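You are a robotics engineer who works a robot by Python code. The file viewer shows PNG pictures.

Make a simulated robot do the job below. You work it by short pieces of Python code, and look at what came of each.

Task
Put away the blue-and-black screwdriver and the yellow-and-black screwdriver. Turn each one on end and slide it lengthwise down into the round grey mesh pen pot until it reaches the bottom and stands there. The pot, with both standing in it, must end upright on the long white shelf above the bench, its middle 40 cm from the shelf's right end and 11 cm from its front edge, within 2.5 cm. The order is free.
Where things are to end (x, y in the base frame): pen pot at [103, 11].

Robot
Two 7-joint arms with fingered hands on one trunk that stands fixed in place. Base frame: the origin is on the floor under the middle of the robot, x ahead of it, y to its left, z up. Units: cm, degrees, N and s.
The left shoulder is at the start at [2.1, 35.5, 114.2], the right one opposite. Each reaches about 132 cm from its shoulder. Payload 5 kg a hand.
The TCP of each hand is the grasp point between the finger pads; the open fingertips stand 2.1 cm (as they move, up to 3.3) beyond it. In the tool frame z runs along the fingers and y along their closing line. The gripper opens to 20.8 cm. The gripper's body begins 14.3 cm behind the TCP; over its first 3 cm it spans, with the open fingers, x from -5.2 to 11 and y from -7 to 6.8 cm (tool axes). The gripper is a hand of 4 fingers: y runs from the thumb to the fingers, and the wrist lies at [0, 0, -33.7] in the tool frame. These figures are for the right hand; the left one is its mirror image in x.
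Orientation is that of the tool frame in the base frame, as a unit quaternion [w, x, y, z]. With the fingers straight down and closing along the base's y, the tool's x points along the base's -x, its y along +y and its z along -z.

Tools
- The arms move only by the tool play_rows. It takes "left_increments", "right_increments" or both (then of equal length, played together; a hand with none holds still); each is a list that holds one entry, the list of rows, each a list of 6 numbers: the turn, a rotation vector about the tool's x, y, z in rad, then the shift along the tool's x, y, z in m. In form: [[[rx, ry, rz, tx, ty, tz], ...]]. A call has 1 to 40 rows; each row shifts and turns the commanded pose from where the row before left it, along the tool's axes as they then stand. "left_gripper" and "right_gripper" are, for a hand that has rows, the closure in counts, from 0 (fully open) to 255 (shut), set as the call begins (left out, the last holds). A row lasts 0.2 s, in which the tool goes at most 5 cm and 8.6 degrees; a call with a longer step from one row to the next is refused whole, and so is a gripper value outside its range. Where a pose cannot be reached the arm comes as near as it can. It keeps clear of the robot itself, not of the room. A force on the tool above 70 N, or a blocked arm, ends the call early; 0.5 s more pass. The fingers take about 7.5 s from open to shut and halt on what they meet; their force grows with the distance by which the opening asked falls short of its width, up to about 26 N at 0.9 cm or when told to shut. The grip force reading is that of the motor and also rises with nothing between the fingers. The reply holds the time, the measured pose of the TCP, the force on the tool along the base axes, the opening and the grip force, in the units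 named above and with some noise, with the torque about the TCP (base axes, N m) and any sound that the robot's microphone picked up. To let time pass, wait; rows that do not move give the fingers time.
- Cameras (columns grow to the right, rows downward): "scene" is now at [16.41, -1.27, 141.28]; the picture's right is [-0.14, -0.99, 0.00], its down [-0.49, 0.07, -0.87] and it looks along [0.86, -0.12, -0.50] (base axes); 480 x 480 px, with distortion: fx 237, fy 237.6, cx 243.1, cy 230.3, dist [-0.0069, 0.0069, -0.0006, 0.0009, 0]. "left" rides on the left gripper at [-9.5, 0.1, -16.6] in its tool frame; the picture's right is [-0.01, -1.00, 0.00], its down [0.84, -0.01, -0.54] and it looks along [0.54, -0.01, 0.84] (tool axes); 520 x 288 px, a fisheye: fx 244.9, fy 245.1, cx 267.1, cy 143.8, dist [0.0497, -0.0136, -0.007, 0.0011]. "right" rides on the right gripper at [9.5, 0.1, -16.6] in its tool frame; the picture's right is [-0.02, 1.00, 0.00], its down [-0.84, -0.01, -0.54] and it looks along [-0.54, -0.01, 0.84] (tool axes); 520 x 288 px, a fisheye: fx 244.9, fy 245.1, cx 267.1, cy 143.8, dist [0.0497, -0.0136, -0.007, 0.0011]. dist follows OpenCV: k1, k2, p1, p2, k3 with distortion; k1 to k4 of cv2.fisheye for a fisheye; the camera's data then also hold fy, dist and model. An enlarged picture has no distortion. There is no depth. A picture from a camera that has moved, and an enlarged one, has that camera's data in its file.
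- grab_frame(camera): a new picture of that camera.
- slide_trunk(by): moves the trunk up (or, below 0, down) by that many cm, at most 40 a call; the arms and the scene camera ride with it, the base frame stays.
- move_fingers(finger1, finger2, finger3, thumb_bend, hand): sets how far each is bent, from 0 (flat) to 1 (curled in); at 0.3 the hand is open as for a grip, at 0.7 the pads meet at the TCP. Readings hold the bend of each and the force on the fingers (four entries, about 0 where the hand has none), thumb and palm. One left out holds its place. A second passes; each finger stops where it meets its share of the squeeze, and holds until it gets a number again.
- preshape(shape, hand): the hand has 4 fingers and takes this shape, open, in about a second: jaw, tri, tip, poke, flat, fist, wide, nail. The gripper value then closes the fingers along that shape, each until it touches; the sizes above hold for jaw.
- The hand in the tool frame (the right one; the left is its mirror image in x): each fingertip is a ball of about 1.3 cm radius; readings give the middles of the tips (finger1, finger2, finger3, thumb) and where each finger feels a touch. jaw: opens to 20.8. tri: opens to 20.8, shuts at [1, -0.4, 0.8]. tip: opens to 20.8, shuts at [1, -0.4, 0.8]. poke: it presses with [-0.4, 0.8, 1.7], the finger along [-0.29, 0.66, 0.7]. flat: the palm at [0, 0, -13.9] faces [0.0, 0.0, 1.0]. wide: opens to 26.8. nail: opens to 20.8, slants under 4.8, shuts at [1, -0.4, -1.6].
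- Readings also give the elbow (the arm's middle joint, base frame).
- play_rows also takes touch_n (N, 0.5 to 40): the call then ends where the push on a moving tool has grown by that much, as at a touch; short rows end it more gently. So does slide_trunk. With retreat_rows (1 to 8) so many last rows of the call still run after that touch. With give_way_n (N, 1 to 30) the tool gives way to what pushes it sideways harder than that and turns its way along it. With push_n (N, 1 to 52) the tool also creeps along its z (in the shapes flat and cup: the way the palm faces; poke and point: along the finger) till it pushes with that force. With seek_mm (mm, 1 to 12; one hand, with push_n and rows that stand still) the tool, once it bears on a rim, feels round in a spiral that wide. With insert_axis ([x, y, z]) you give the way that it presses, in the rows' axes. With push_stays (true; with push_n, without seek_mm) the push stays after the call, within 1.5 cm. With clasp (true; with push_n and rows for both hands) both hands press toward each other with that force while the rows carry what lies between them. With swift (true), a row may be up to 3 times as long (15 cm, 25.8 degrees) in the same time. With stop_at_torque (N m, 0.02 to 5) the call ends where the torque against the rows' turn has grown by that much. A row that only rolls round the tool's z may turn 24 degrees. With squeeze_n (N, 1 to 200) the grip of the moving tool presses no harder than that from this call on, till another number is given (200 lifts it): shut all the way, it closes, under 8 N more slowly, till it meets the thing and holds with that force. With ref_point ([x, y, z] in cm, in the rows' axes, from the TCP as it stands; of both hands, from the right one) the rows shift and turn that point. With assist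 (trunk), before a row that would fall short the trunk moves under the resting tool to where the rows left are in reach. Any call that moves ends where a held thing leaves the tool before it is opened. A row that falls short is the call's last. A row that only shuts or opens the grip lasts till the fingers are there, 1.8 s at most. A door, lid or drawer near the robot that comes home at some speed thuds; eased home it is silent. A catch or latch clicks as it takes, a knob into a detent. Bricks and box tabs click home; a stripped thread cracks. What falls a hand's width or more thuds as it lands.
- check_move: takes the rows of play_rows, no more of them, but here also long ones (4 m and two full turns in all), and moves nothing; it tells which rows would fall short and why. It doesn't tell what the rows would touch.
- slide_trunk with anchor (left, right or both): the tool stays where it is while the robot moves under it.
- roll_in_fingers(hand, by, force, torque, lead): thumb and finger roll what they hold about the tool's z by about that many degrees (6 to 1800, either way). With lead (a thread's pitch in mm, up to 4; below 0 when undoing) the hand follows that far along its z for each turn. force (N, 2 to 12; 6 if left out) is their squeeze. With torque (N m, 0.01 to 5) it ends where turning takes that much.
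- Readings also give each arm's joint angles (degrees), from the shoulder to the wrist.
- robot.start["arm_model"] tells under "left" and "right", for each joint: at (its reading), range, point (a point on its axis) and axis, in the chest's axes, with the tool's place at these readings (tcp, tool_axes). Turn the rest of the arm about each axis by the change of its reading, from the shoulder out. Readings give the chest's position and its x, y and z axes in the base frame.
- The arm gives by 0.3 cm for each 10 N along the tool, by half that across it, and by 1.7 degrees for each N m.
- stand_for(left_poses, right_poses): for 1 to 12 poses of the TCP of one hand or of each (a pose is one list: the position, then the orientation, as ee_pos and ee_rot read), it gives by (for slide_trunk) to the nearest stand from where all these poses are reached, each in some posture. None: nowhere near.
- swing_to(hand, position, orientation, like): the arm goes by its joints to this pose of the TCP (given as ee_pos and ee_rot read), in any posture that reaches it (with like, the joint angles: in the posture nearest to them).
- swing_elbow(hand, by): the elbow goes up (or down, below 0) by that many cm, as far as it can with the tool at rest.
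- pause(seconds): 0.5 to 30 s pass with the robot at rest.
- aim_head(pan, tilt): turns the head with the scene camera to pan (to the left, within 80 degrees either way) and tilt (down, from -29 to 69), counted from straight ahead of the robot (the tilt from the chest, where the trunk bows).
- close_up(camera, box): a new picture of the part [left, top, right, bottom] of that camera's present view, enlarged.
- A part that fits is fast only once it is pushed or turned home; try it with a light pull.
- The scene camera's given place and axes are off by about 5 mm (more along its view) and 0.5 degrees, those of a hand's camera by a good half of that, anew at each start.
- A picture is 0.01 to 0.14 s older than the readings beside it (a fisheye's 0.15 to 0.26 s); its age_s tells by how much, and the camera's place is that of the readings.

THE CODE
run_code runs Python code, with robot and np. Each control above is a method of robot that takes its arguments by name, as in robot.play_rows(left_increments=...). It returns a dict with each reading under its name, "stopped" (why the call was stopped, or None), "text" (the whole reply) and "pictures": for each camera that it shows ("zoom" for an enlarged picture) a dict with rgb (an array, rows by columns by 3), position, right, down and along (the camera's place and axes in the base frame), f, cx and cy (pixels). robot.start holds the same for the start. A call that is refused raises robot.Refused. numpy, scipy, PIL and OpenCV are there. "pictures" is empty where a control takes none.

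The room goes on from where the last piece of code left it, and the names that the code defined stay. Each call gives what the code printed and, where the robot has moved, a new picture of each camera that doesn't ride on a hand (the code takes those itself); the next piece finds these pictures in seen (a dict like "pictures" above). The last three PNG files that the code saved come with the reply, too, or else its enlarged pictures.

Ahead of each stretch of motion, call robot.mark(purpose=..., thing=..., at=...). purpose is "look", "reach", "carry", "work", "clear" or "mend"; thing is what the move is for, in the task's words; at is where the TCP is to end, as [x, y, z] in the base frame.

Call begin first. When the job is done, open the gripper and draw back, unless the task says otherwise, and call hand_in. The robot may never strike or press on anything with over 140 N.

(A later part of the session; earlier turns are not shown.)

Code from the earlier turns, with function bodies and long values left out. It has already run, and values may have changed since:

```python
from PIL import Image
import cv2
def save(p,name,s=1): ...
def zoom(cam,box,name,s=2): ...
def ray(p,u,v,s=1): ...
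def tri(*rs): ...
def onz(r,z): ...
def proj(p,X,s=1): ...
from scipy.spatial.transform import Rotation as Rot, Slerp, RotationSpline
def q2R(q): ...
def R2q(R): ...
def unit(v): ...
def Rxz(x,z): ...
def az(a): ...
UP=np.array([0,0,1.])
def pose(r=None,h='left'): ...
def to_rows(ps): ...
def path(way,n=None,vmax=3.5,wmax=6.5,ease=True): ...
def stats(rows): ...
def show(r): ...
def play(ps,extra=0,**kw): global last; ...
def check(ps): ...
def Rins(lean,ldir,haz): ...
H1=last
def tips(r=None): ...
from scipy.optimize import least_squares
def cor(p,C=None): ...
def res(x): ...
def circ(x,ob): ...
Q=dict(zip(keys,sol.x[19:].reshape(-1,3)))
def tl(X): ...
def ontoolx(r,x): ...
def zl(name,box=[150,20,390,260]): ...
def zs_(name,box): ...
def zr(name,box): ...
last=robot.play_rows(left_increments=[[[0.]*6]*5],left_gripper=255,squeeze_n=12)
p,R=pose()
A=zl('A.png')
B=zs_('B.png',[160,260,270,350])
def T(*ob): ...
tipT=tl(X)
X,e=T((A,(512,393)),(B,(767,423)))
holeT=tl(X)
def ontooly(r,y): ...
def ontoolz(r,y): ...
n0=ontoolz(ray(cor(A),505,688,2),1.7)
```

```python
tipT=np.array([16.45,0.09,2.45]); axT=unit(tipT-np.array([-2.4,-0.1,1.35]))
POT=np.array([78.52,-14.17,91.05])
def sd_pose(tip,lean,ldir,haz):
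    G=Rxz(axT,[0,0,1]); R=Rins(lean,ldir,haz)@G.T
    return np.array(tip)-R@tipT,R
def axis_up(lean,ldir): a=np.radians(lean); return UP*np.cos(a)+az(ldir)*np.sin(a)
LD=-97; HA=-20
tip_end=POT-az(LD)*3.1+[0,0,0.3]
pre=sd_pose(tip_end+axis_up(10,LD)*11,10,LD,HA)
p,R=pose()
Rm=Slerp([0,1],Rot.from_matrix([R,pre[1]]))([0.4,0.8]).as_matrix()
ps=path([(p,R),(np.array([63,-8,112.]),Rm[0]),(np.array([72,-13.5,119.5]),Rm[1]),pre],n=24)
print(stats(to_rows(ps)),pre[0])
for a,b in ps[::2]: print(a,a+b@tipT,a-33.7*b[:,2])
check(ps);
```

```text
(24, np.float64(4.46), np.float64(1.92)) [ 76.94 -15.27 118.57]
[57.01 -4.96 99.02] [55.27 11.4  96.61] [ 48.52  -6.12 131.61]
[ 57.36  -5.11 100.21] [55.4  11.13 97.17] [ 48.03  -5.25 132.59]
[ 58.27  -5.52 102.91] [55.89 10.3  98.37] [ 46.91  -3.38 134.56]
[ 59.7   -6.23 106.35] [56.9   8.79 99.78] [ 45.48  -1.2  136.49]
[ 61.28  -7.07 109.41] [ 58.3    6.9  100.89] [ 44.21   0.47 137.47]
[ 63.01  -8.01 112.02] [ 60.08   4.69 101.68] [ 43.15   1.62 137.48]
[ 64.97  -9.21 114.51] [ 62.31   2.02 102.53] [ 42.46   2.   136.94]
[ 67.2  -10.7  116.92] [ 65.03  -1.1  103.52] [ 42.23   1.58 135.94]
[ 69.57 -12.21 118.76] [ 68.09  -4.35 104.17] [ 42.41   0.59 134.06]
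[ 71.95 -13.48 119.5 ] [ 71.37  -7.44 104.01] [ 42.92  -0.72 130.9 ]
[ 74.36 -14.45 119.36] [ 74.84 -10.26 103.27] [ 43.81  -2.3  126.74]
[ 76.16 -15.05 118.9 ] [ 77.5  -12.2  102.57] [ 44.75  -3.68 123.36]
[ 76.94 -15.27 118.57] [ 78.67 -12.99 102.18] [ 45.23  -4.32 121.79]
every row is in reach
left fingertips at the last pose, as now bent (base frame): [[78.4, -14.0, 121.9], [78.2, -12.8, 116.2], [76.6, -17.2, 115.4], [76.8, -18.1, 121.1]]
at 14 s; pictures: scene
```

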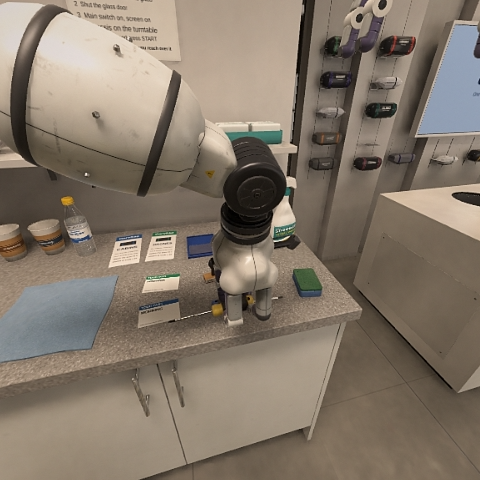

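```python
robot.mark(purpose='carry',thing='yellow-and-black screwdriver',at=list(map(float,pre[0])))
play(ps)
A=zl('A.png',[170,90,368,288]); B=zs_('B.png',[215,200,305,290]); C=zr('C.png',[300,70,400,170])
```

```text
stopped: None
t: 19.2
left_ee_pos: [76.7, -15.24, 118.66]
left_ee_rot: [0.669, 0.184, 0.718, -0.056]
left_wrist_force: [0.4, 0.4, -0.4]
left_moment: [0.0, 0.05, -0.07]
left_gripper_width: 2.4
left_gripper_force: 11.7
left_shape: jaw
left_bend: [0.66, 0.66, 0.66, 0.65]
left_finger forces: [9.2, 7.8, 9.0, 0.0, 8.9, 0.0]
left_fingertips: [[-2.92, 2.23, 0.81], [2.94, 2.35, 0.78], [2.92, -2.25, 0.87], [-2.83, -2.17, 0.66]]
left_touch: [[-2.94, 1.34, 0.67], [2.75, 1.53, 1.28], [2.61, -1.25, 1.08], [-2.89, -1.21, 0.83]]
left_joint angles: [132.8, 3.3, -119.2, 114.8, -151.9, 69.8, 26.1]
left_elbow: [40.93, 35.06, 147.39]
left joints allow a turn about the tool's z of: [70.0, -180.0]
chest position: [0.02, 0.06, 114.13]
err [-0.24  0.03  0.09] [ 0.4   0.04 -0.14]
at 19 s; pictures: scene, A.png, B.png, C.png
```

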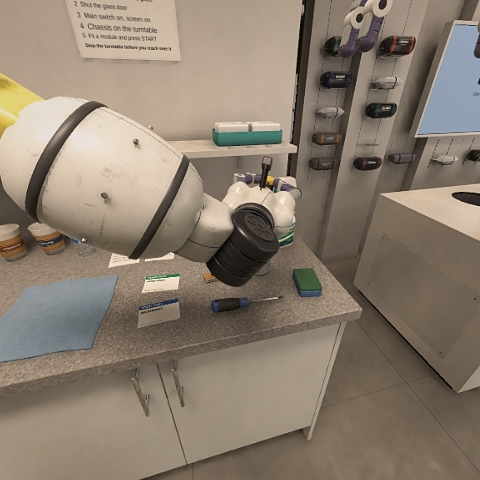

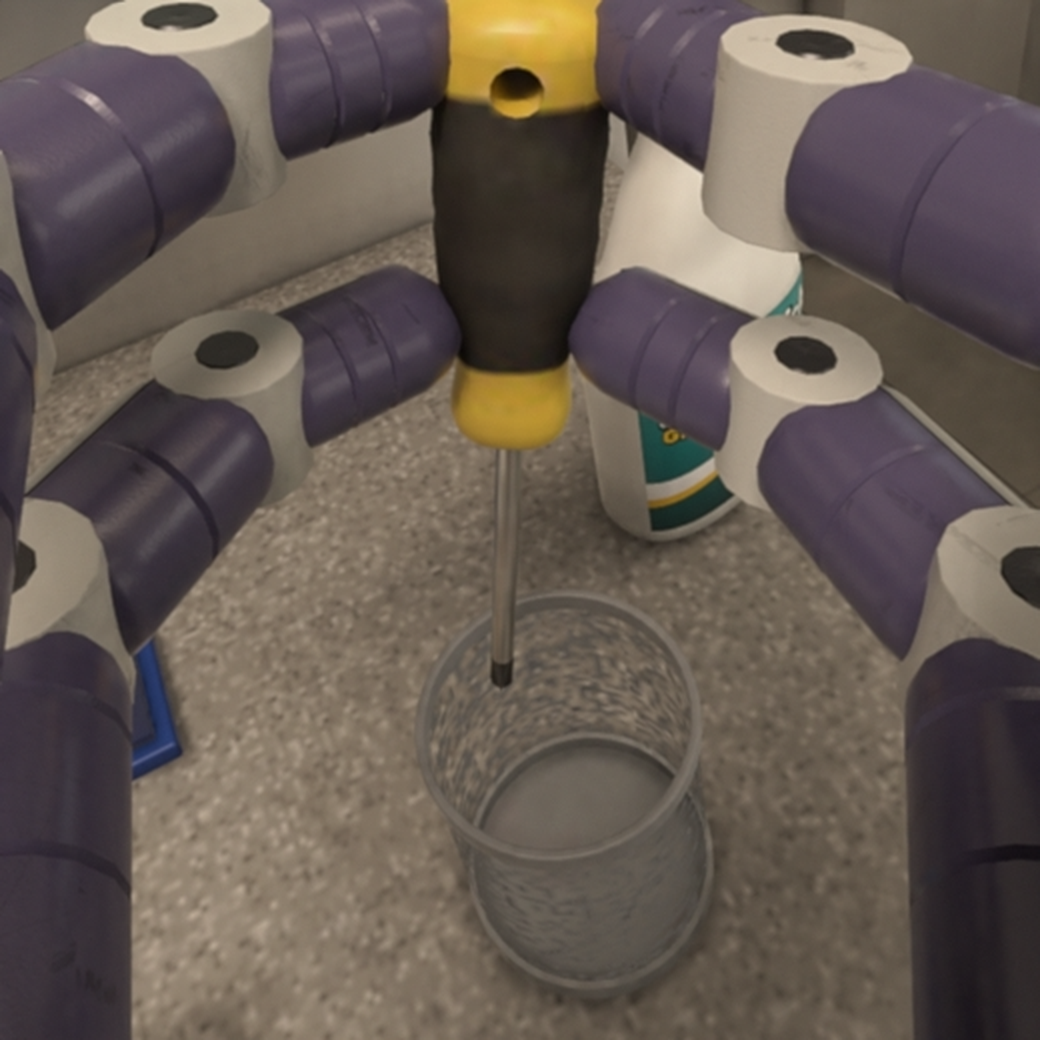

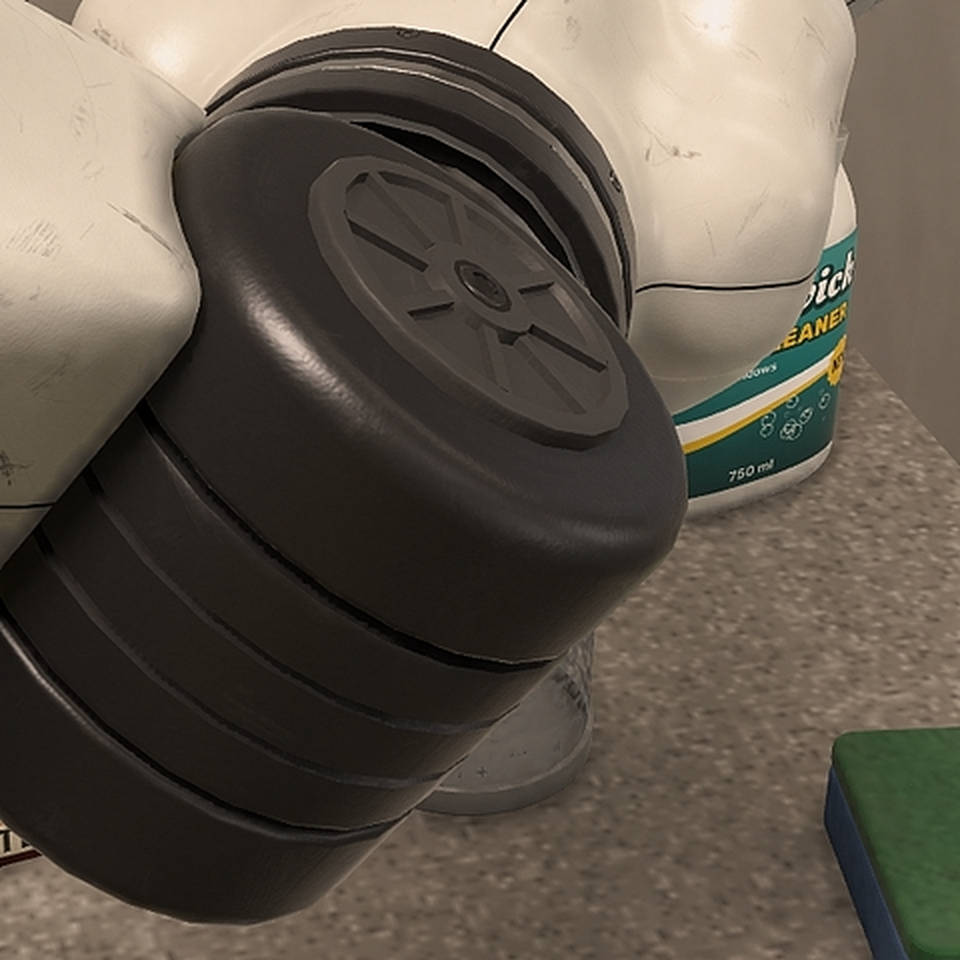

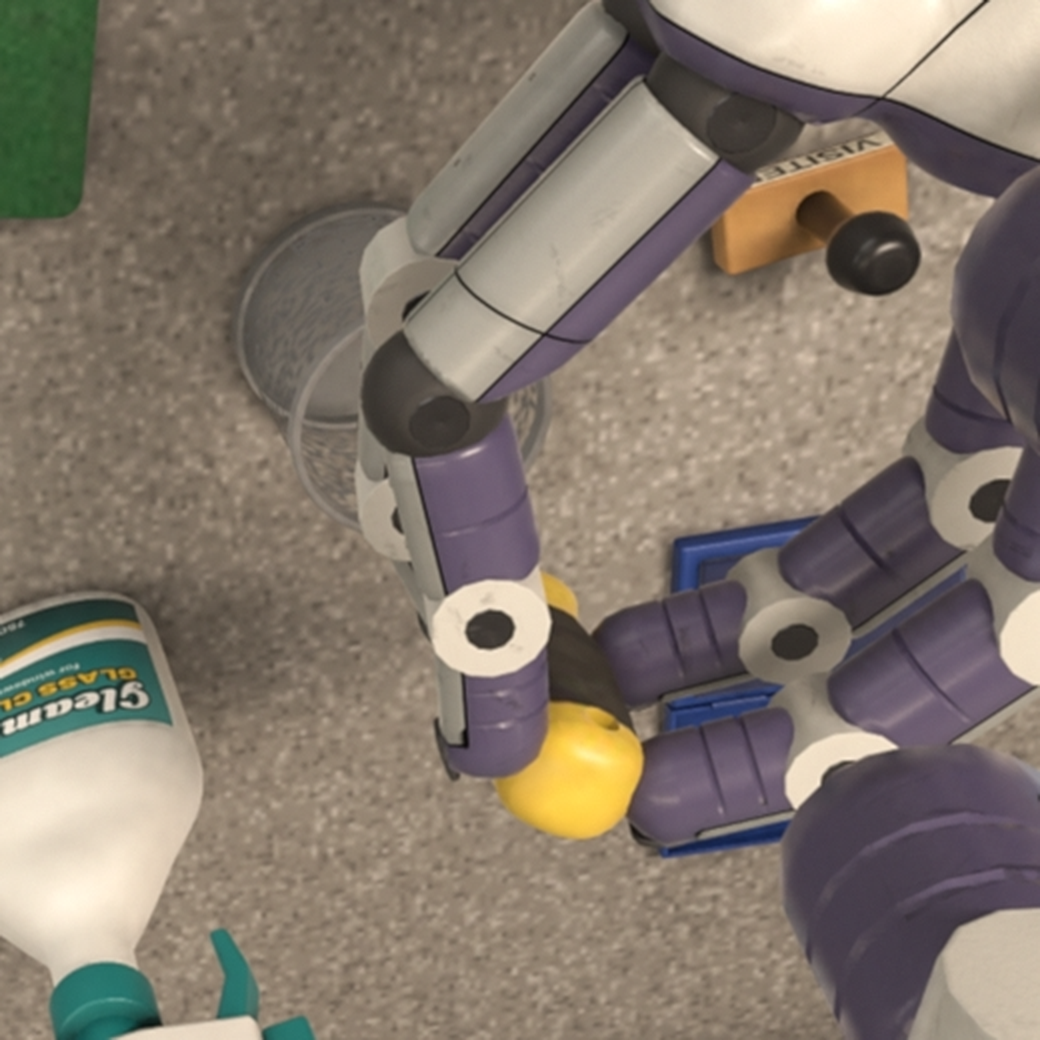

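```python
def circle(c,r,z): return np.array([[c[0]+r*np.cos(a),c[1]+r*np.sin(a),z] for a in np.linspace(0,2*np.pi,48,endpoint=False)])
def overlay(pic,name,sets):
    im=np.array(Image.fromarray(pic['rgb']).resize((pic['rgb'].shape[1]*2,pic['rgb'].shape[0]*2),Image.LANCZOS))
    for X,col in sets:
        for u,v in proj(cor(pic),X,2): cv2.circle(im,(int(round(u)),int(round(v))),2,col,-1)
    Image.fromarray(im).save(name)
def sdline():
    p,R=pose(); return np.array([p+R@(tipT-axT*s) for s in np.arange(0,21,2.)])
overlay(A,'A.png',[(circle(POT,4.05,100.37),(255,0,0)),(circle(POT,4.05,91.7),(0,255,0)),(sdline(),(0,255,255))])
ob=[(A,uv) for uv in [(416,725),(701,718),(570,593),(560,861),(455,822),(665,812),(460,632),(665,628)]]
for z in (100.2,100.4,100.6):
    s=least_squares(lambda x:circ([x[0],x[1],z,x[2]],ob),[78,-14,4]); print(z,s.x,s.fun)
ob=[(A,uv) for uv in [(470,870),(713,860),(590,732),(595,988)]]
for z in (91.5,91.7):
    s=least_squares(lambda x:circ([x[0],x[1],z,x[2]],ob),[78,-14,4]); print(z,s.x,s.fun)
print(sdline()[0])
check([pose(),sd_pose(tip_end,10,LD,HA),sd_pose(tip_end,31,LD,HA)]);
```

```text
100.2 [ 78.46 -14.35   4.1 ] [ 0.03 -0.01 -0.09 -0.01 -0.03  0.01  0.04  0.06]
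100.4 [ 78.35 -14.33   4.07] [ 0.03 -0.01 -0.09 -0.01 -0.03  0.01  0.04  0.06]
100.6 [ 78.23 -14.31   4.05] [ 0.03 -0.01 -0.09 -0.01 -0.03  0.01  0.04  0.06]
91.5 [ 78.46 -14.37   4.1 ] [-0.01 -0.01  0.01  0.01]
91.7 [ 78.37 -14.35   4.08] [-0.01 -0.01  0.01  0.01]
[ 78.42 -12.84 102.29]
every row is in reach
left fingertips at the last pose, as now bent (base frame): [[78.0, -19.0, 109.3], [78.1, -15.9, 104.4], [76.7, -19.8, 102.1], [76.6, -22.7, 107.1]]
at 19 s; pictures: scene, A.png
```

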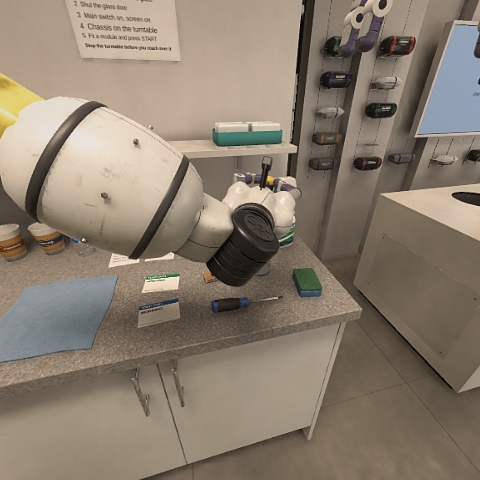

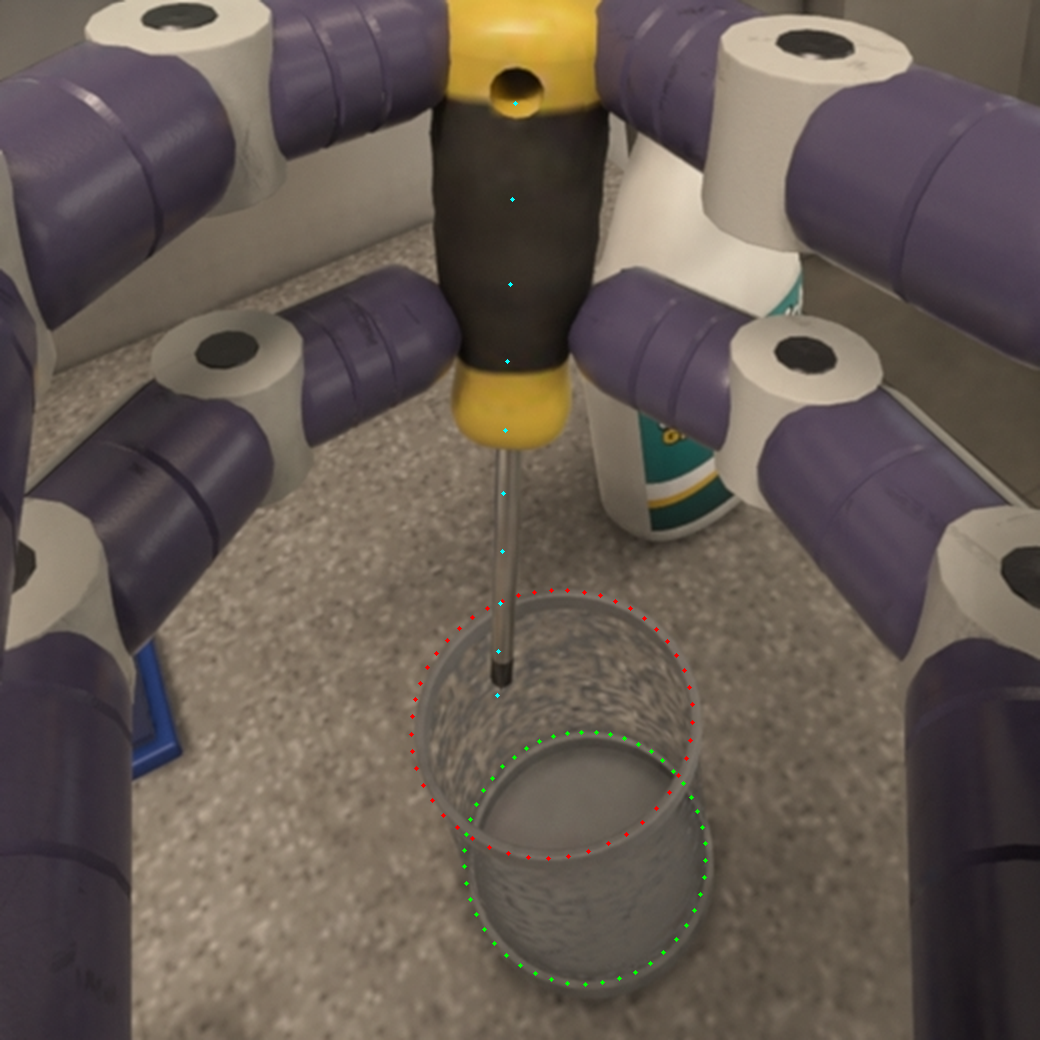

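```python
POT=np.array([78.45,-14.25,91.05])
tip_end=POT-az(LD)*3.1+[-0.2,0,0.3]
u=axis_up(10,LD)
e1=sd_pose(tip_end+u*1.2,10,LD,HA); e2=sd_pose(tip_end-u*0.5,10,LD,HA)
robot.mark(purpose='carry',thing='yellow-and-black screwdriver',at=list(map(float,e2[0])))
ps=path([pose(),e1],n=18,ease=False)+path([e1,e2],n=8,ease=False)[1:]
play(ps,touch_n=2)
print(sdline()[0])
A0=zl('A0.png'); A=zl('A.png',[200,130,358,288]); C=zr('C.png',[295,65,375,145])
```

```text
stopped: stopped in row 26 (left hand): the force on the tool changed by as much as was asked; the commanded pose now lies on the row's line, as far along as the tool got
t: 25.1
left_ee_pos: [76.97, -13.55, 107.71]
left_ee_rot: [0.67, 0.181, 0.717, -0.059]
left_wrist_force: [-0.7, 0.1, -0.1]
left_moment: [0.01, -0.04, 0.01]
left_gripper_width: 2.4
left_gripper_force: 12.0
left_shape: jaw
left_bend: [0.66, 0.66, 0.66, 0.65]
left_finger forces: [8.9, 8.2, 8.9, 0.1, 9.0, 0.1]
left_fingertips: [[-2.92, 2.23, 0.81], [2.94, 2.35, 0.78], [2.92, -2.25, 0.87], [-2.83, -2.17, 0.66]]
left_touch: [[-2.9, 1.21, 0.75], [2.85, 1.57, 1.27], [2.67, -1.32, 1.11], [-3.02, -1.2, 0.87]]
left_joint angles: [124.9, 1.1, -125.2, 117.0, -161.7, 76.2, 33.1]
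left_elbow: [44.93, 33.38, 141.35]
left joints allow a turn about the tool's z of: [50.0, -140.0]
chest position: [0.02, 0.06, 114.2]
stopped in row 26 (left hand): the force on the tool changed by as much as was asked; the commanded pose now lies on the row's line, as far along as the tool got
err [ 0.06 -0.18  0.47] [-0.1  -0.04 -0.14]
[ 78.71 -11.3   91.32]
at 25 s; pictures: scene, A0.png, A.png, C.png
```

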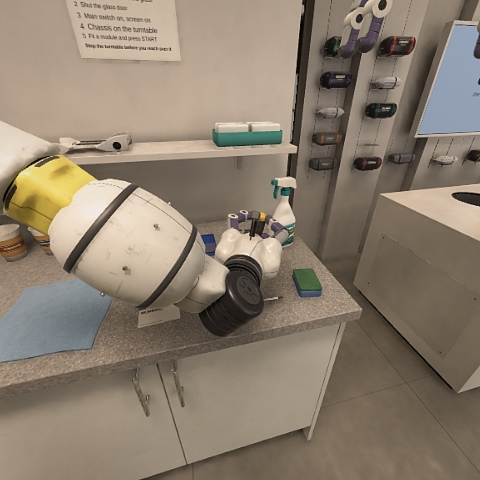

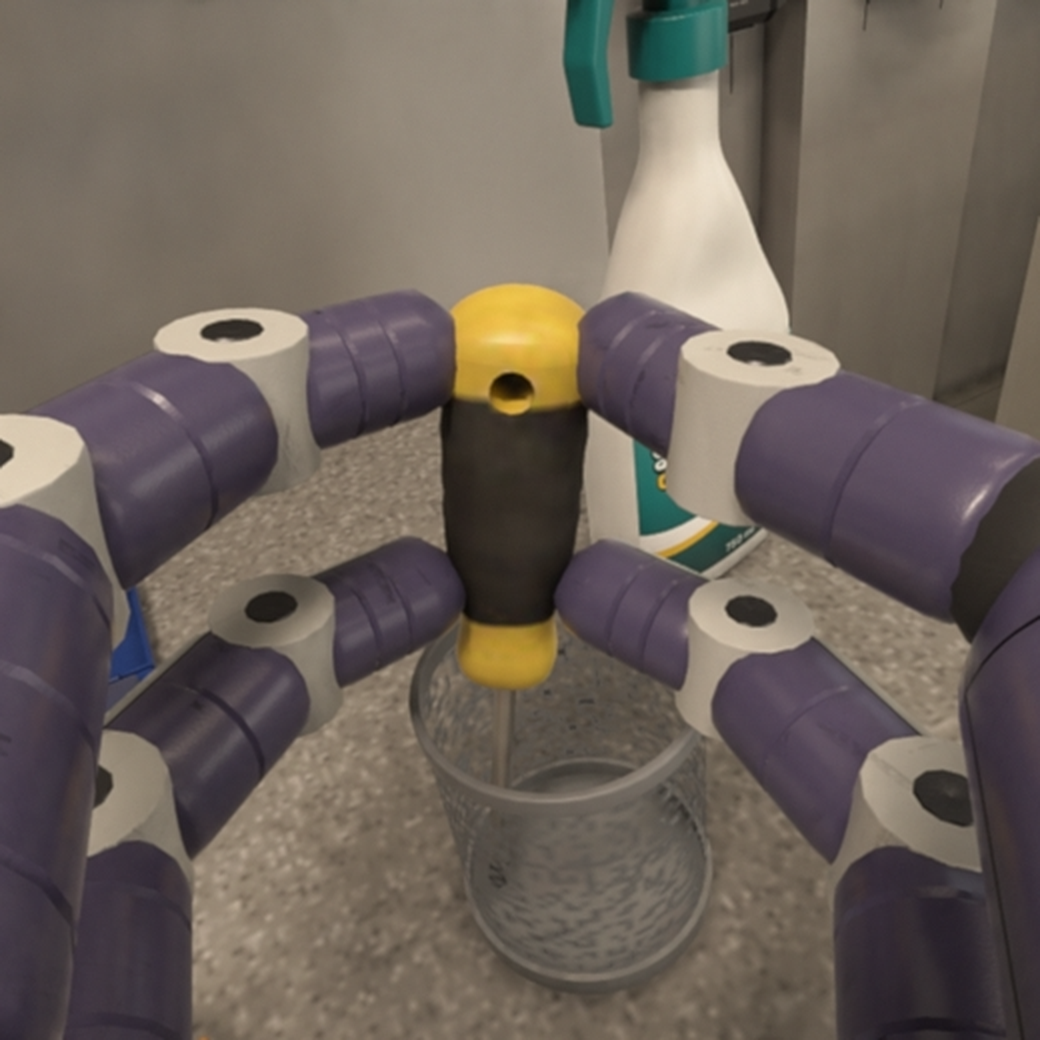

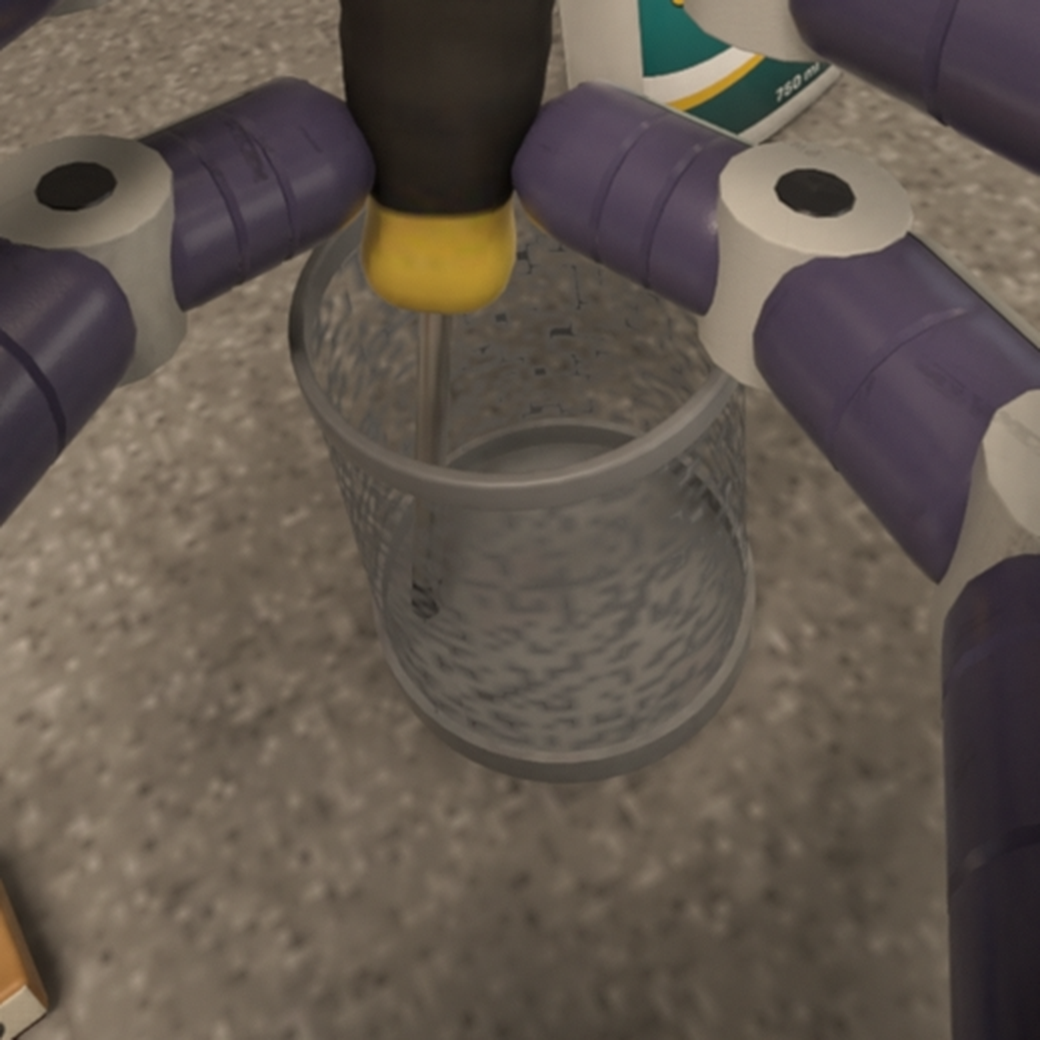

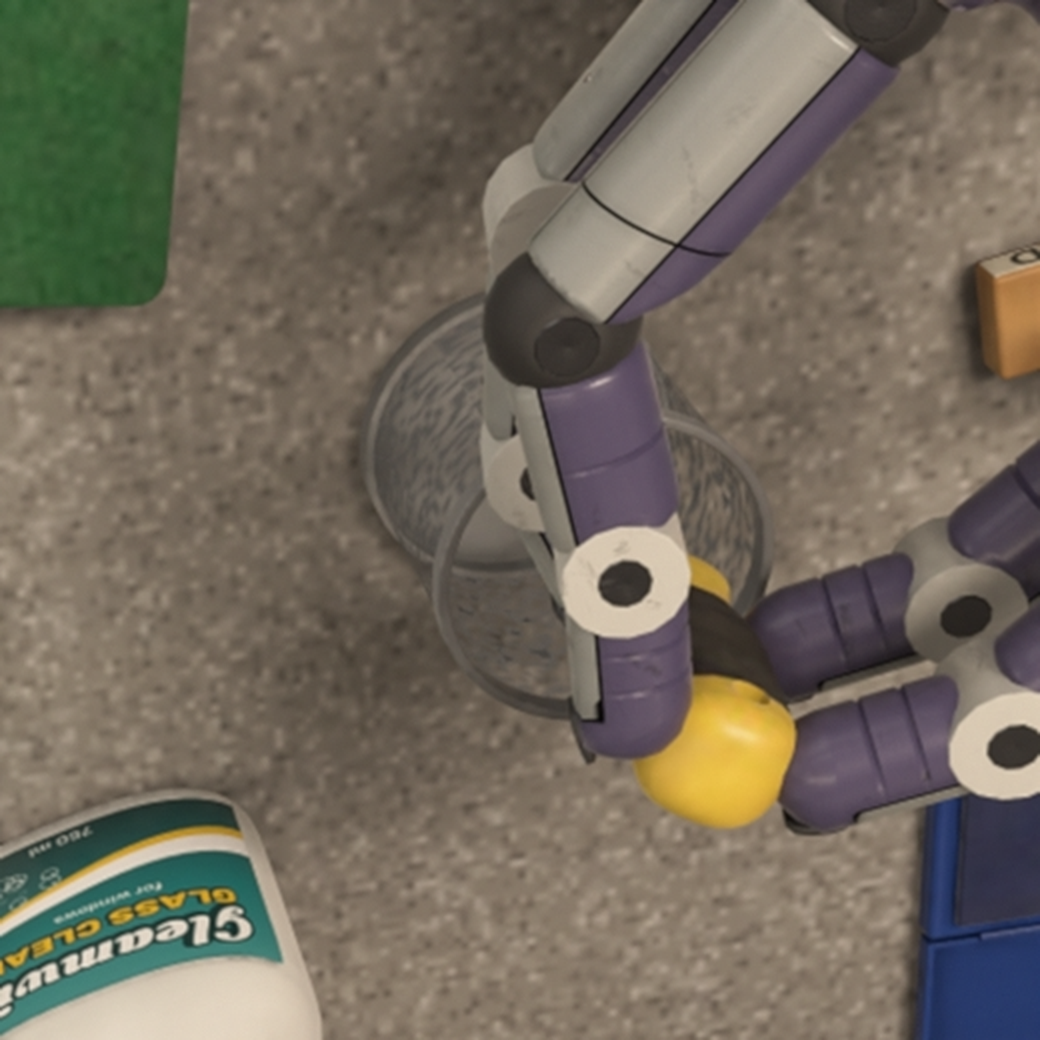

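```python
ob=[(A,uv) for uv in [(386,640),(752,580),(560,420),(565,762),(450,735),(690,715)]]
s=least_squares(lambda x:circ([x[0],x[1],91.65,x[2]],ob),[78,-14,4]); print(s.x,s.fun)
ob=[(A,uv) for uv in [(296,330),(520,489),(380,455),(660,445),(325,250)]]
s2=least_squares(lambda x:circ([x[0],x[1],100.4,4.05],ob),[78,-14]); print(s2.x,s2.fun)
tv=onz(ray(cor(A),424,616,2),91.35); print(tv,tv[:2]-s.x[:2])
off=np.linalg.norm(tv[:2]-s.x[:2])
assert 2.6<off<3.4
t0=sdline()[0]; t1=t0-az(LD)*(3.25-off)+[0,0,0.15]
ps=[pose()]+[sd_pose(t0+(t1-t0)*f,10+19*f,LD,HA) for f in np.sin(np.linspace(0,np.pi/2,11))[1:]]
robot.mark(purpose='carry',thing='yellow-and-black screwdriver',at=list(map(float,ps[-1][0])))
play(ps,touch_n=3)
print(sdline()[0])
A=zl('A.png',[200,130,358,288]); C=zr('C.png',[295,65,375,145]); B=zs_('B.png',[225,215,305,295])
```

```text
[ 78.41 -14.39   4.06] [-0.08 -0.02  0.03  0.    0.09 -0.02]
[ 78.38 -14.49] [ 0.03  0.03 -0.02 -0.03 -0.04]
[ 78.93 -11.37  91.35] [0.52 3.02]
stopped: stopped in row 3 (left hand): the held thing left the tool; the commanded pose is now the measured one
t: 26.4
left_ee_pos: [76.84, -15.37, 107.41]
left_ee_rot: [0.667, 0.213, 0.714, -0.01]
left_wrist_force: [0.6, -0.4, 0.3]
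left_moment: [0.05, -0.03, 0.12]
left_gripper_width: 0.49
left_gripper_force: 0.1
left_shape: jaw
left_bend: [0.69, 0.69, 0.69, 0.69]
left_finger forces: [0.0, 0.0, 0.0, 0.0, 0.1, 0.0]
left_fingertips: [[-2.91, 1.57, 0.81], [2.85, 1.6, 0.9], [2.86, -1.61, 0.88], [-2.84, -1.6, 0.81]]
left_joint angles: [126.3, -2.7, -125.2, 114.9, -157.2, 76.2, 27.6]
left_elbow: [44.41, 30.08, 142.51]
left joints allow a turn about the tool's z of: [30.0, -160.0]
chest position: [0.04, 0.07, 114.2]
stopped in row 3 (left hand): the held thing left the tool; the commanded pose is now the measured one
err [0.48 3.22 1.27] [-12.37   1.46  -0.47]
[ 78.87 -11.24  91.43]
at 26 s; pictures: scene, A.png, C.png, B.png
```

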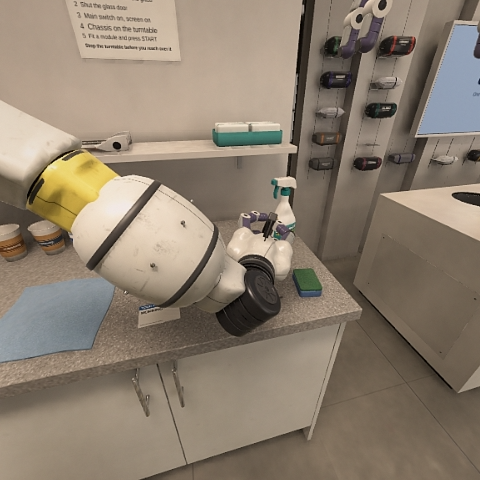

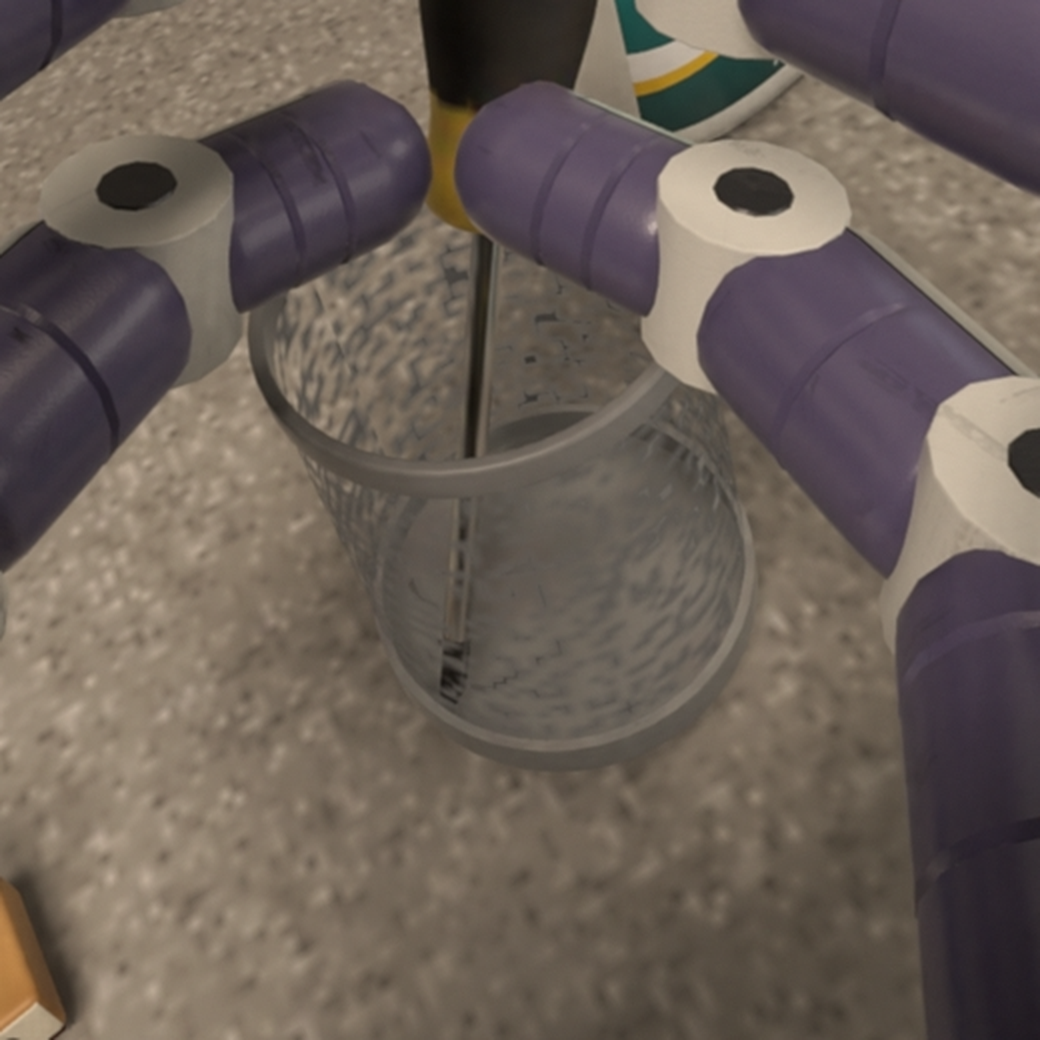

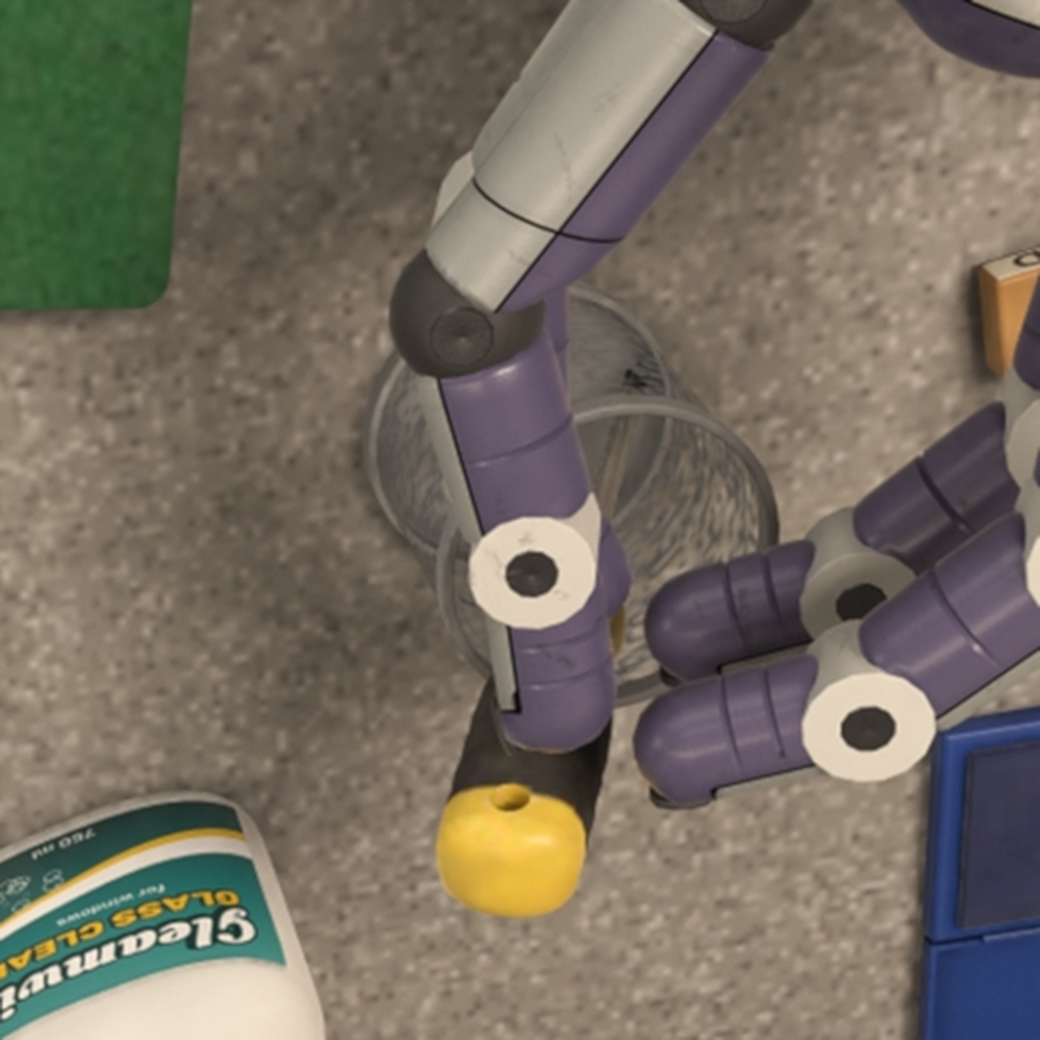

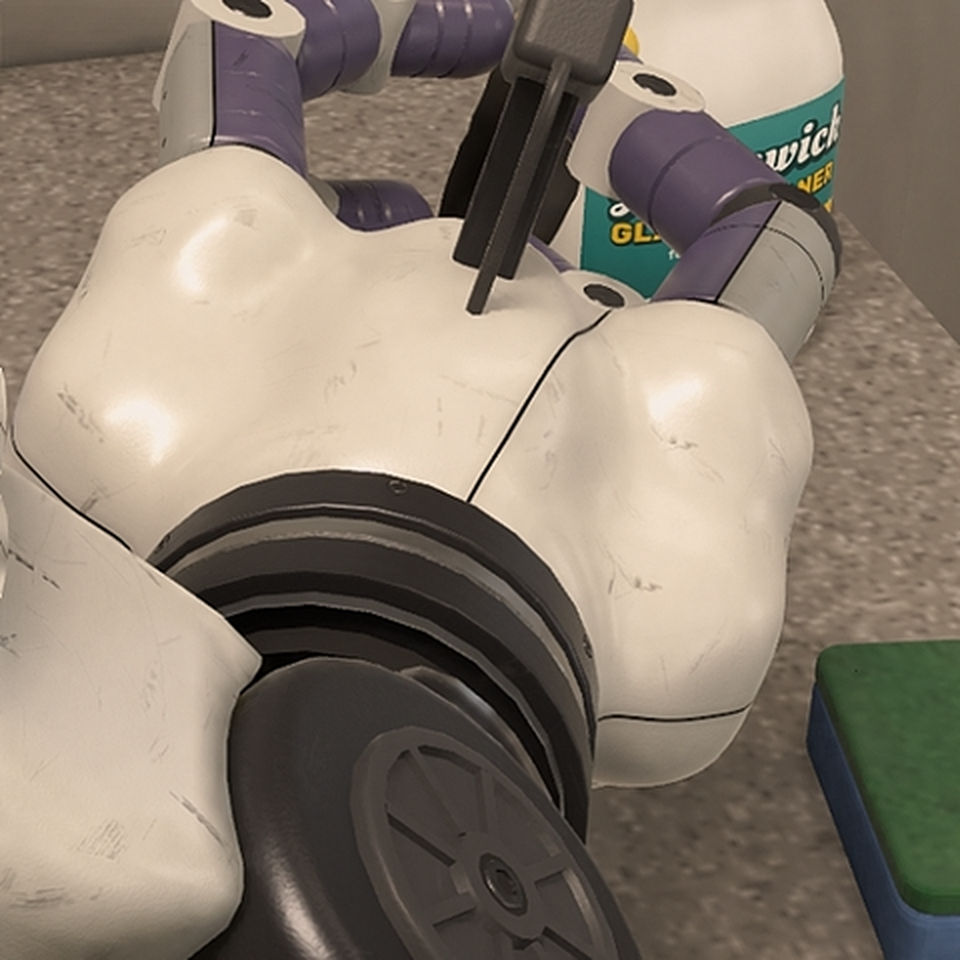

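```python
print(T((A,(451,702)),(C,(636,375))))
ob=[(A,uv) for uv in [(380,610),(753,560),(555,408),(555,752),(450,727),(690,695)]]
s=least_squares(lambda x:circ([x[0],x[1],91.65,x[2]],ob),[78,-14,4]); print(s.x,s.fun)
A0=zl('A0.png')
# blue axis from the hover picture
pH,RH=pose(H1)
b1=pH+RH@np.array([-4.0,5.31,10.6]); b2=pH+RH@np.array([4.27,5.73,10.4]); print(b1,b2,Q['btip'],unit(b1-b2),unit(Q['btip']-b2))
bdir=unit((Q['btip']-b2)*[1,1,0]); gb=Q['btip']-bdir*16.1; gb[2]=93.4; print(gb)
Rb=Rxz(bdir,-UP)
p,R=pose()
Rm=Slerp([0,1],Rot.from_matrix([R,Rb]))([0.15,0.6]).as_matrix()
ps=path([(p,R),(np.array([71.5,-12.5,109.]),Rm[0]),(np.array([65,-6.5,107.]),Rm[1]),(gb+[0,0,7],Rb)],n=27)
print(stats(to_rows(ps)))
HP=np.array([[sx*4.4,sy*y,z] for sx in(1,-1) for sy in(1,-1) for y,z in[(4.5,2.1),(7.5,-1),(9.5,-6)]])
for a,b in ps[::3]:
    W=a+HP@b.T; print(a,a-33.7*b[:,2],W[:,2].min().round(1),np.linalg.norm(W-[75.2,0.8,97.2],axis=1).min().round(1))
check(ps);
```

```text
(array([ 77.09, -11.01,  90.96]), [0.12, 0.12])
[ 78.35 -14.33   4.04] [-0.01  0.03 -0.01 -0.01  0.04 -0.04]
[63.08 -7.71 92.35] [62.26  0.53 92.56] [ 64.27 -18.57  91.39] [ 0.1  -0.99 -0.03] [ 0.1  -0.99 -0.06]
[62.59 -2.55 93.4 ]
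(27, np.float64(6.31), np.float64(1.6))
[ 76.84 -15.37 107.41] [ 44.89  -5.31 111.12] 101.3 10.3
[ 74.79 -14.35 108.14] [ 42.32  -6.87 113.22] 102.6 10.7
[ 71.1 -12.2 109. ] [ 38.66 -10.5  117.98] 104.1 11.2
[ 68.6  -10.23 108.71] [ 38.26 -13.96 122.89] 103.3 12.0
[ 66.71  -8.47 108.09] [ 40.4  -16.   127.75] 102.3 13.8
[ 65.3   -6.88 107.24] [ 44.53 -16.16 132.1 ] 101.7 13.9
[ 64.2   -5.41 106.  ] [ 49.88 -14.19 135.22] 101.1 11.9
[ 63.28  -4.07 103.89] [ 55.63 -10.16 136.14] 100.1 9.2
[ 62.72  -2.98 101.5 ] [ 60.62  -5.05 135.07] 98.9 7.9
[ 62.59  -2.55 100.4 ] [ 62.59  -2.55 134.1 ] 98.3 7.2
every row is in reach
left fingertips at the last pose, as now bent (base frame): [[60.9, 0.3, 99.6], [61.4, -5.5, 99.5], [64.1, -5.3, 99.5], [63.5, 0.5, 99.6]]
at 26 s; pictures: scene, A0.png
```

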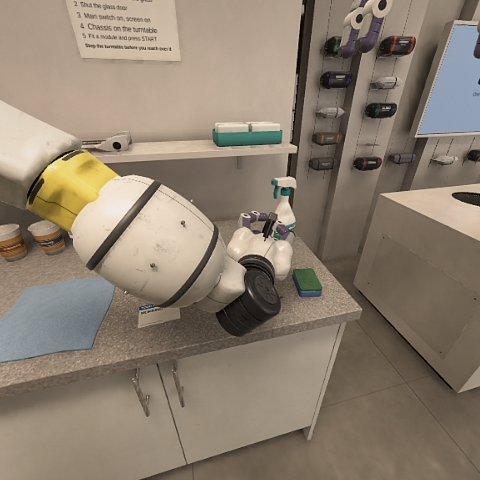

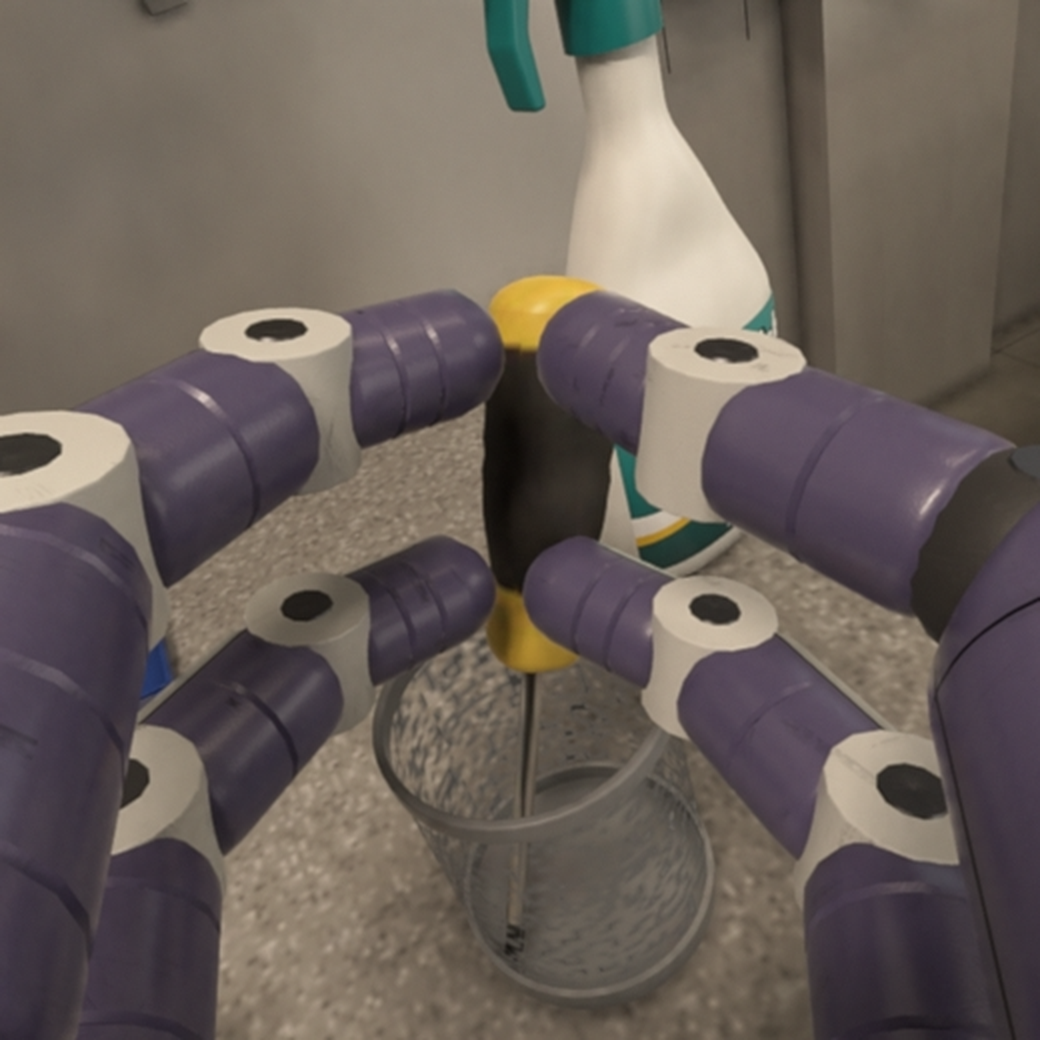

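```python
def swingroll(Ra,Rb_,f,g=None):
    g=f if g is None else g
    ax=np.cross(Ra[:,2],Rb_[:,2]); ang=np.arctan2(np.linalg.norm(ax),Ra[:,2]@Rb_[:,2]); ax=unit(ax)
    Rf=Rot.from_rotvec(ax*ang).as_matrix()@Ra; roll=Rot.from_matrix(Rf.T@Rb_).as_rotvec()[2]
    return Rot.from_rotvec(ax*ang*f).as_matrix()@Ra@Rot.from_rotvec([0,0,roll*g]).as_matrix()
p,R=pose()
ps=path([(p,R),(np.array([71.5,-12.5,108.5]),swingroll(R,Rb,0.15)),(np.array([65,-6.5,105.5]),swingroll(R,Rb,0.6)),(gb+[0,0,6],Rb)],n=27)
print(stats(to_rows(ps)))
r=check(ps); assert 'every row is in reach' in r['text']
robot.mark(purpose='reach',thing='blue-and-black screwdriver',at=list(map(float,gb)))
play(ps,left_gripper=197)
A=zl('A.png'); B=zs_('B.png',[225,200,315,290]); C=zr('C.png',[295,65,375,145])
```

```text
(27, np.float64(6.93), np.float64(1.57))
every row is in reach
left fingertips at the last pose, as now bent (base frame): [[60.9, 0.3, 98.6], [61.4, -5.5, 98.5], [64.1, -5.2, 98.5], [63.5, 0.5, 98.6]]
stopped: None
t: 32.3
left_ee_pos: [62.35, -2.58, 99.39]
left_ee_rot: [-0.001, 0.743, -0.669, -0.003]
left_wrist_force: [0.3, -0.4, 1.1]
left_moment: [-0.02, -0.01, 0.03]
left_gripper_width: 4.64
left_gripper_force: 0.0
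left_shape: jaw
left_bend: [0.61, 0.61, 0.61, 0.61]
left_finger forces: [0.0, 0.0, 0.0, 0.1, 0.1, 0.0]
left_fingertips: [[-2.88, 3.57, 0.85], [2.86, 3.6, 0.87], [2.9, -3.59, 0.89], [-2.96, -3.7, 0.89]]
left_joint angles: [113.5, 12.0, -97.4, 91.2, -67.1, 87.6, 83.2]
left_elbow: [48.79, 42.56, 133.81]
left joints allow a turn about the tool's z of: [260.0, -120.0]
chest position: [0.02, 0.07, 114.2]
err [-0.24 -0.03 -0.01] [0.32 0.18 0.  ]
at 32 s; pictures: scene, A.png, B.png, C.png
```

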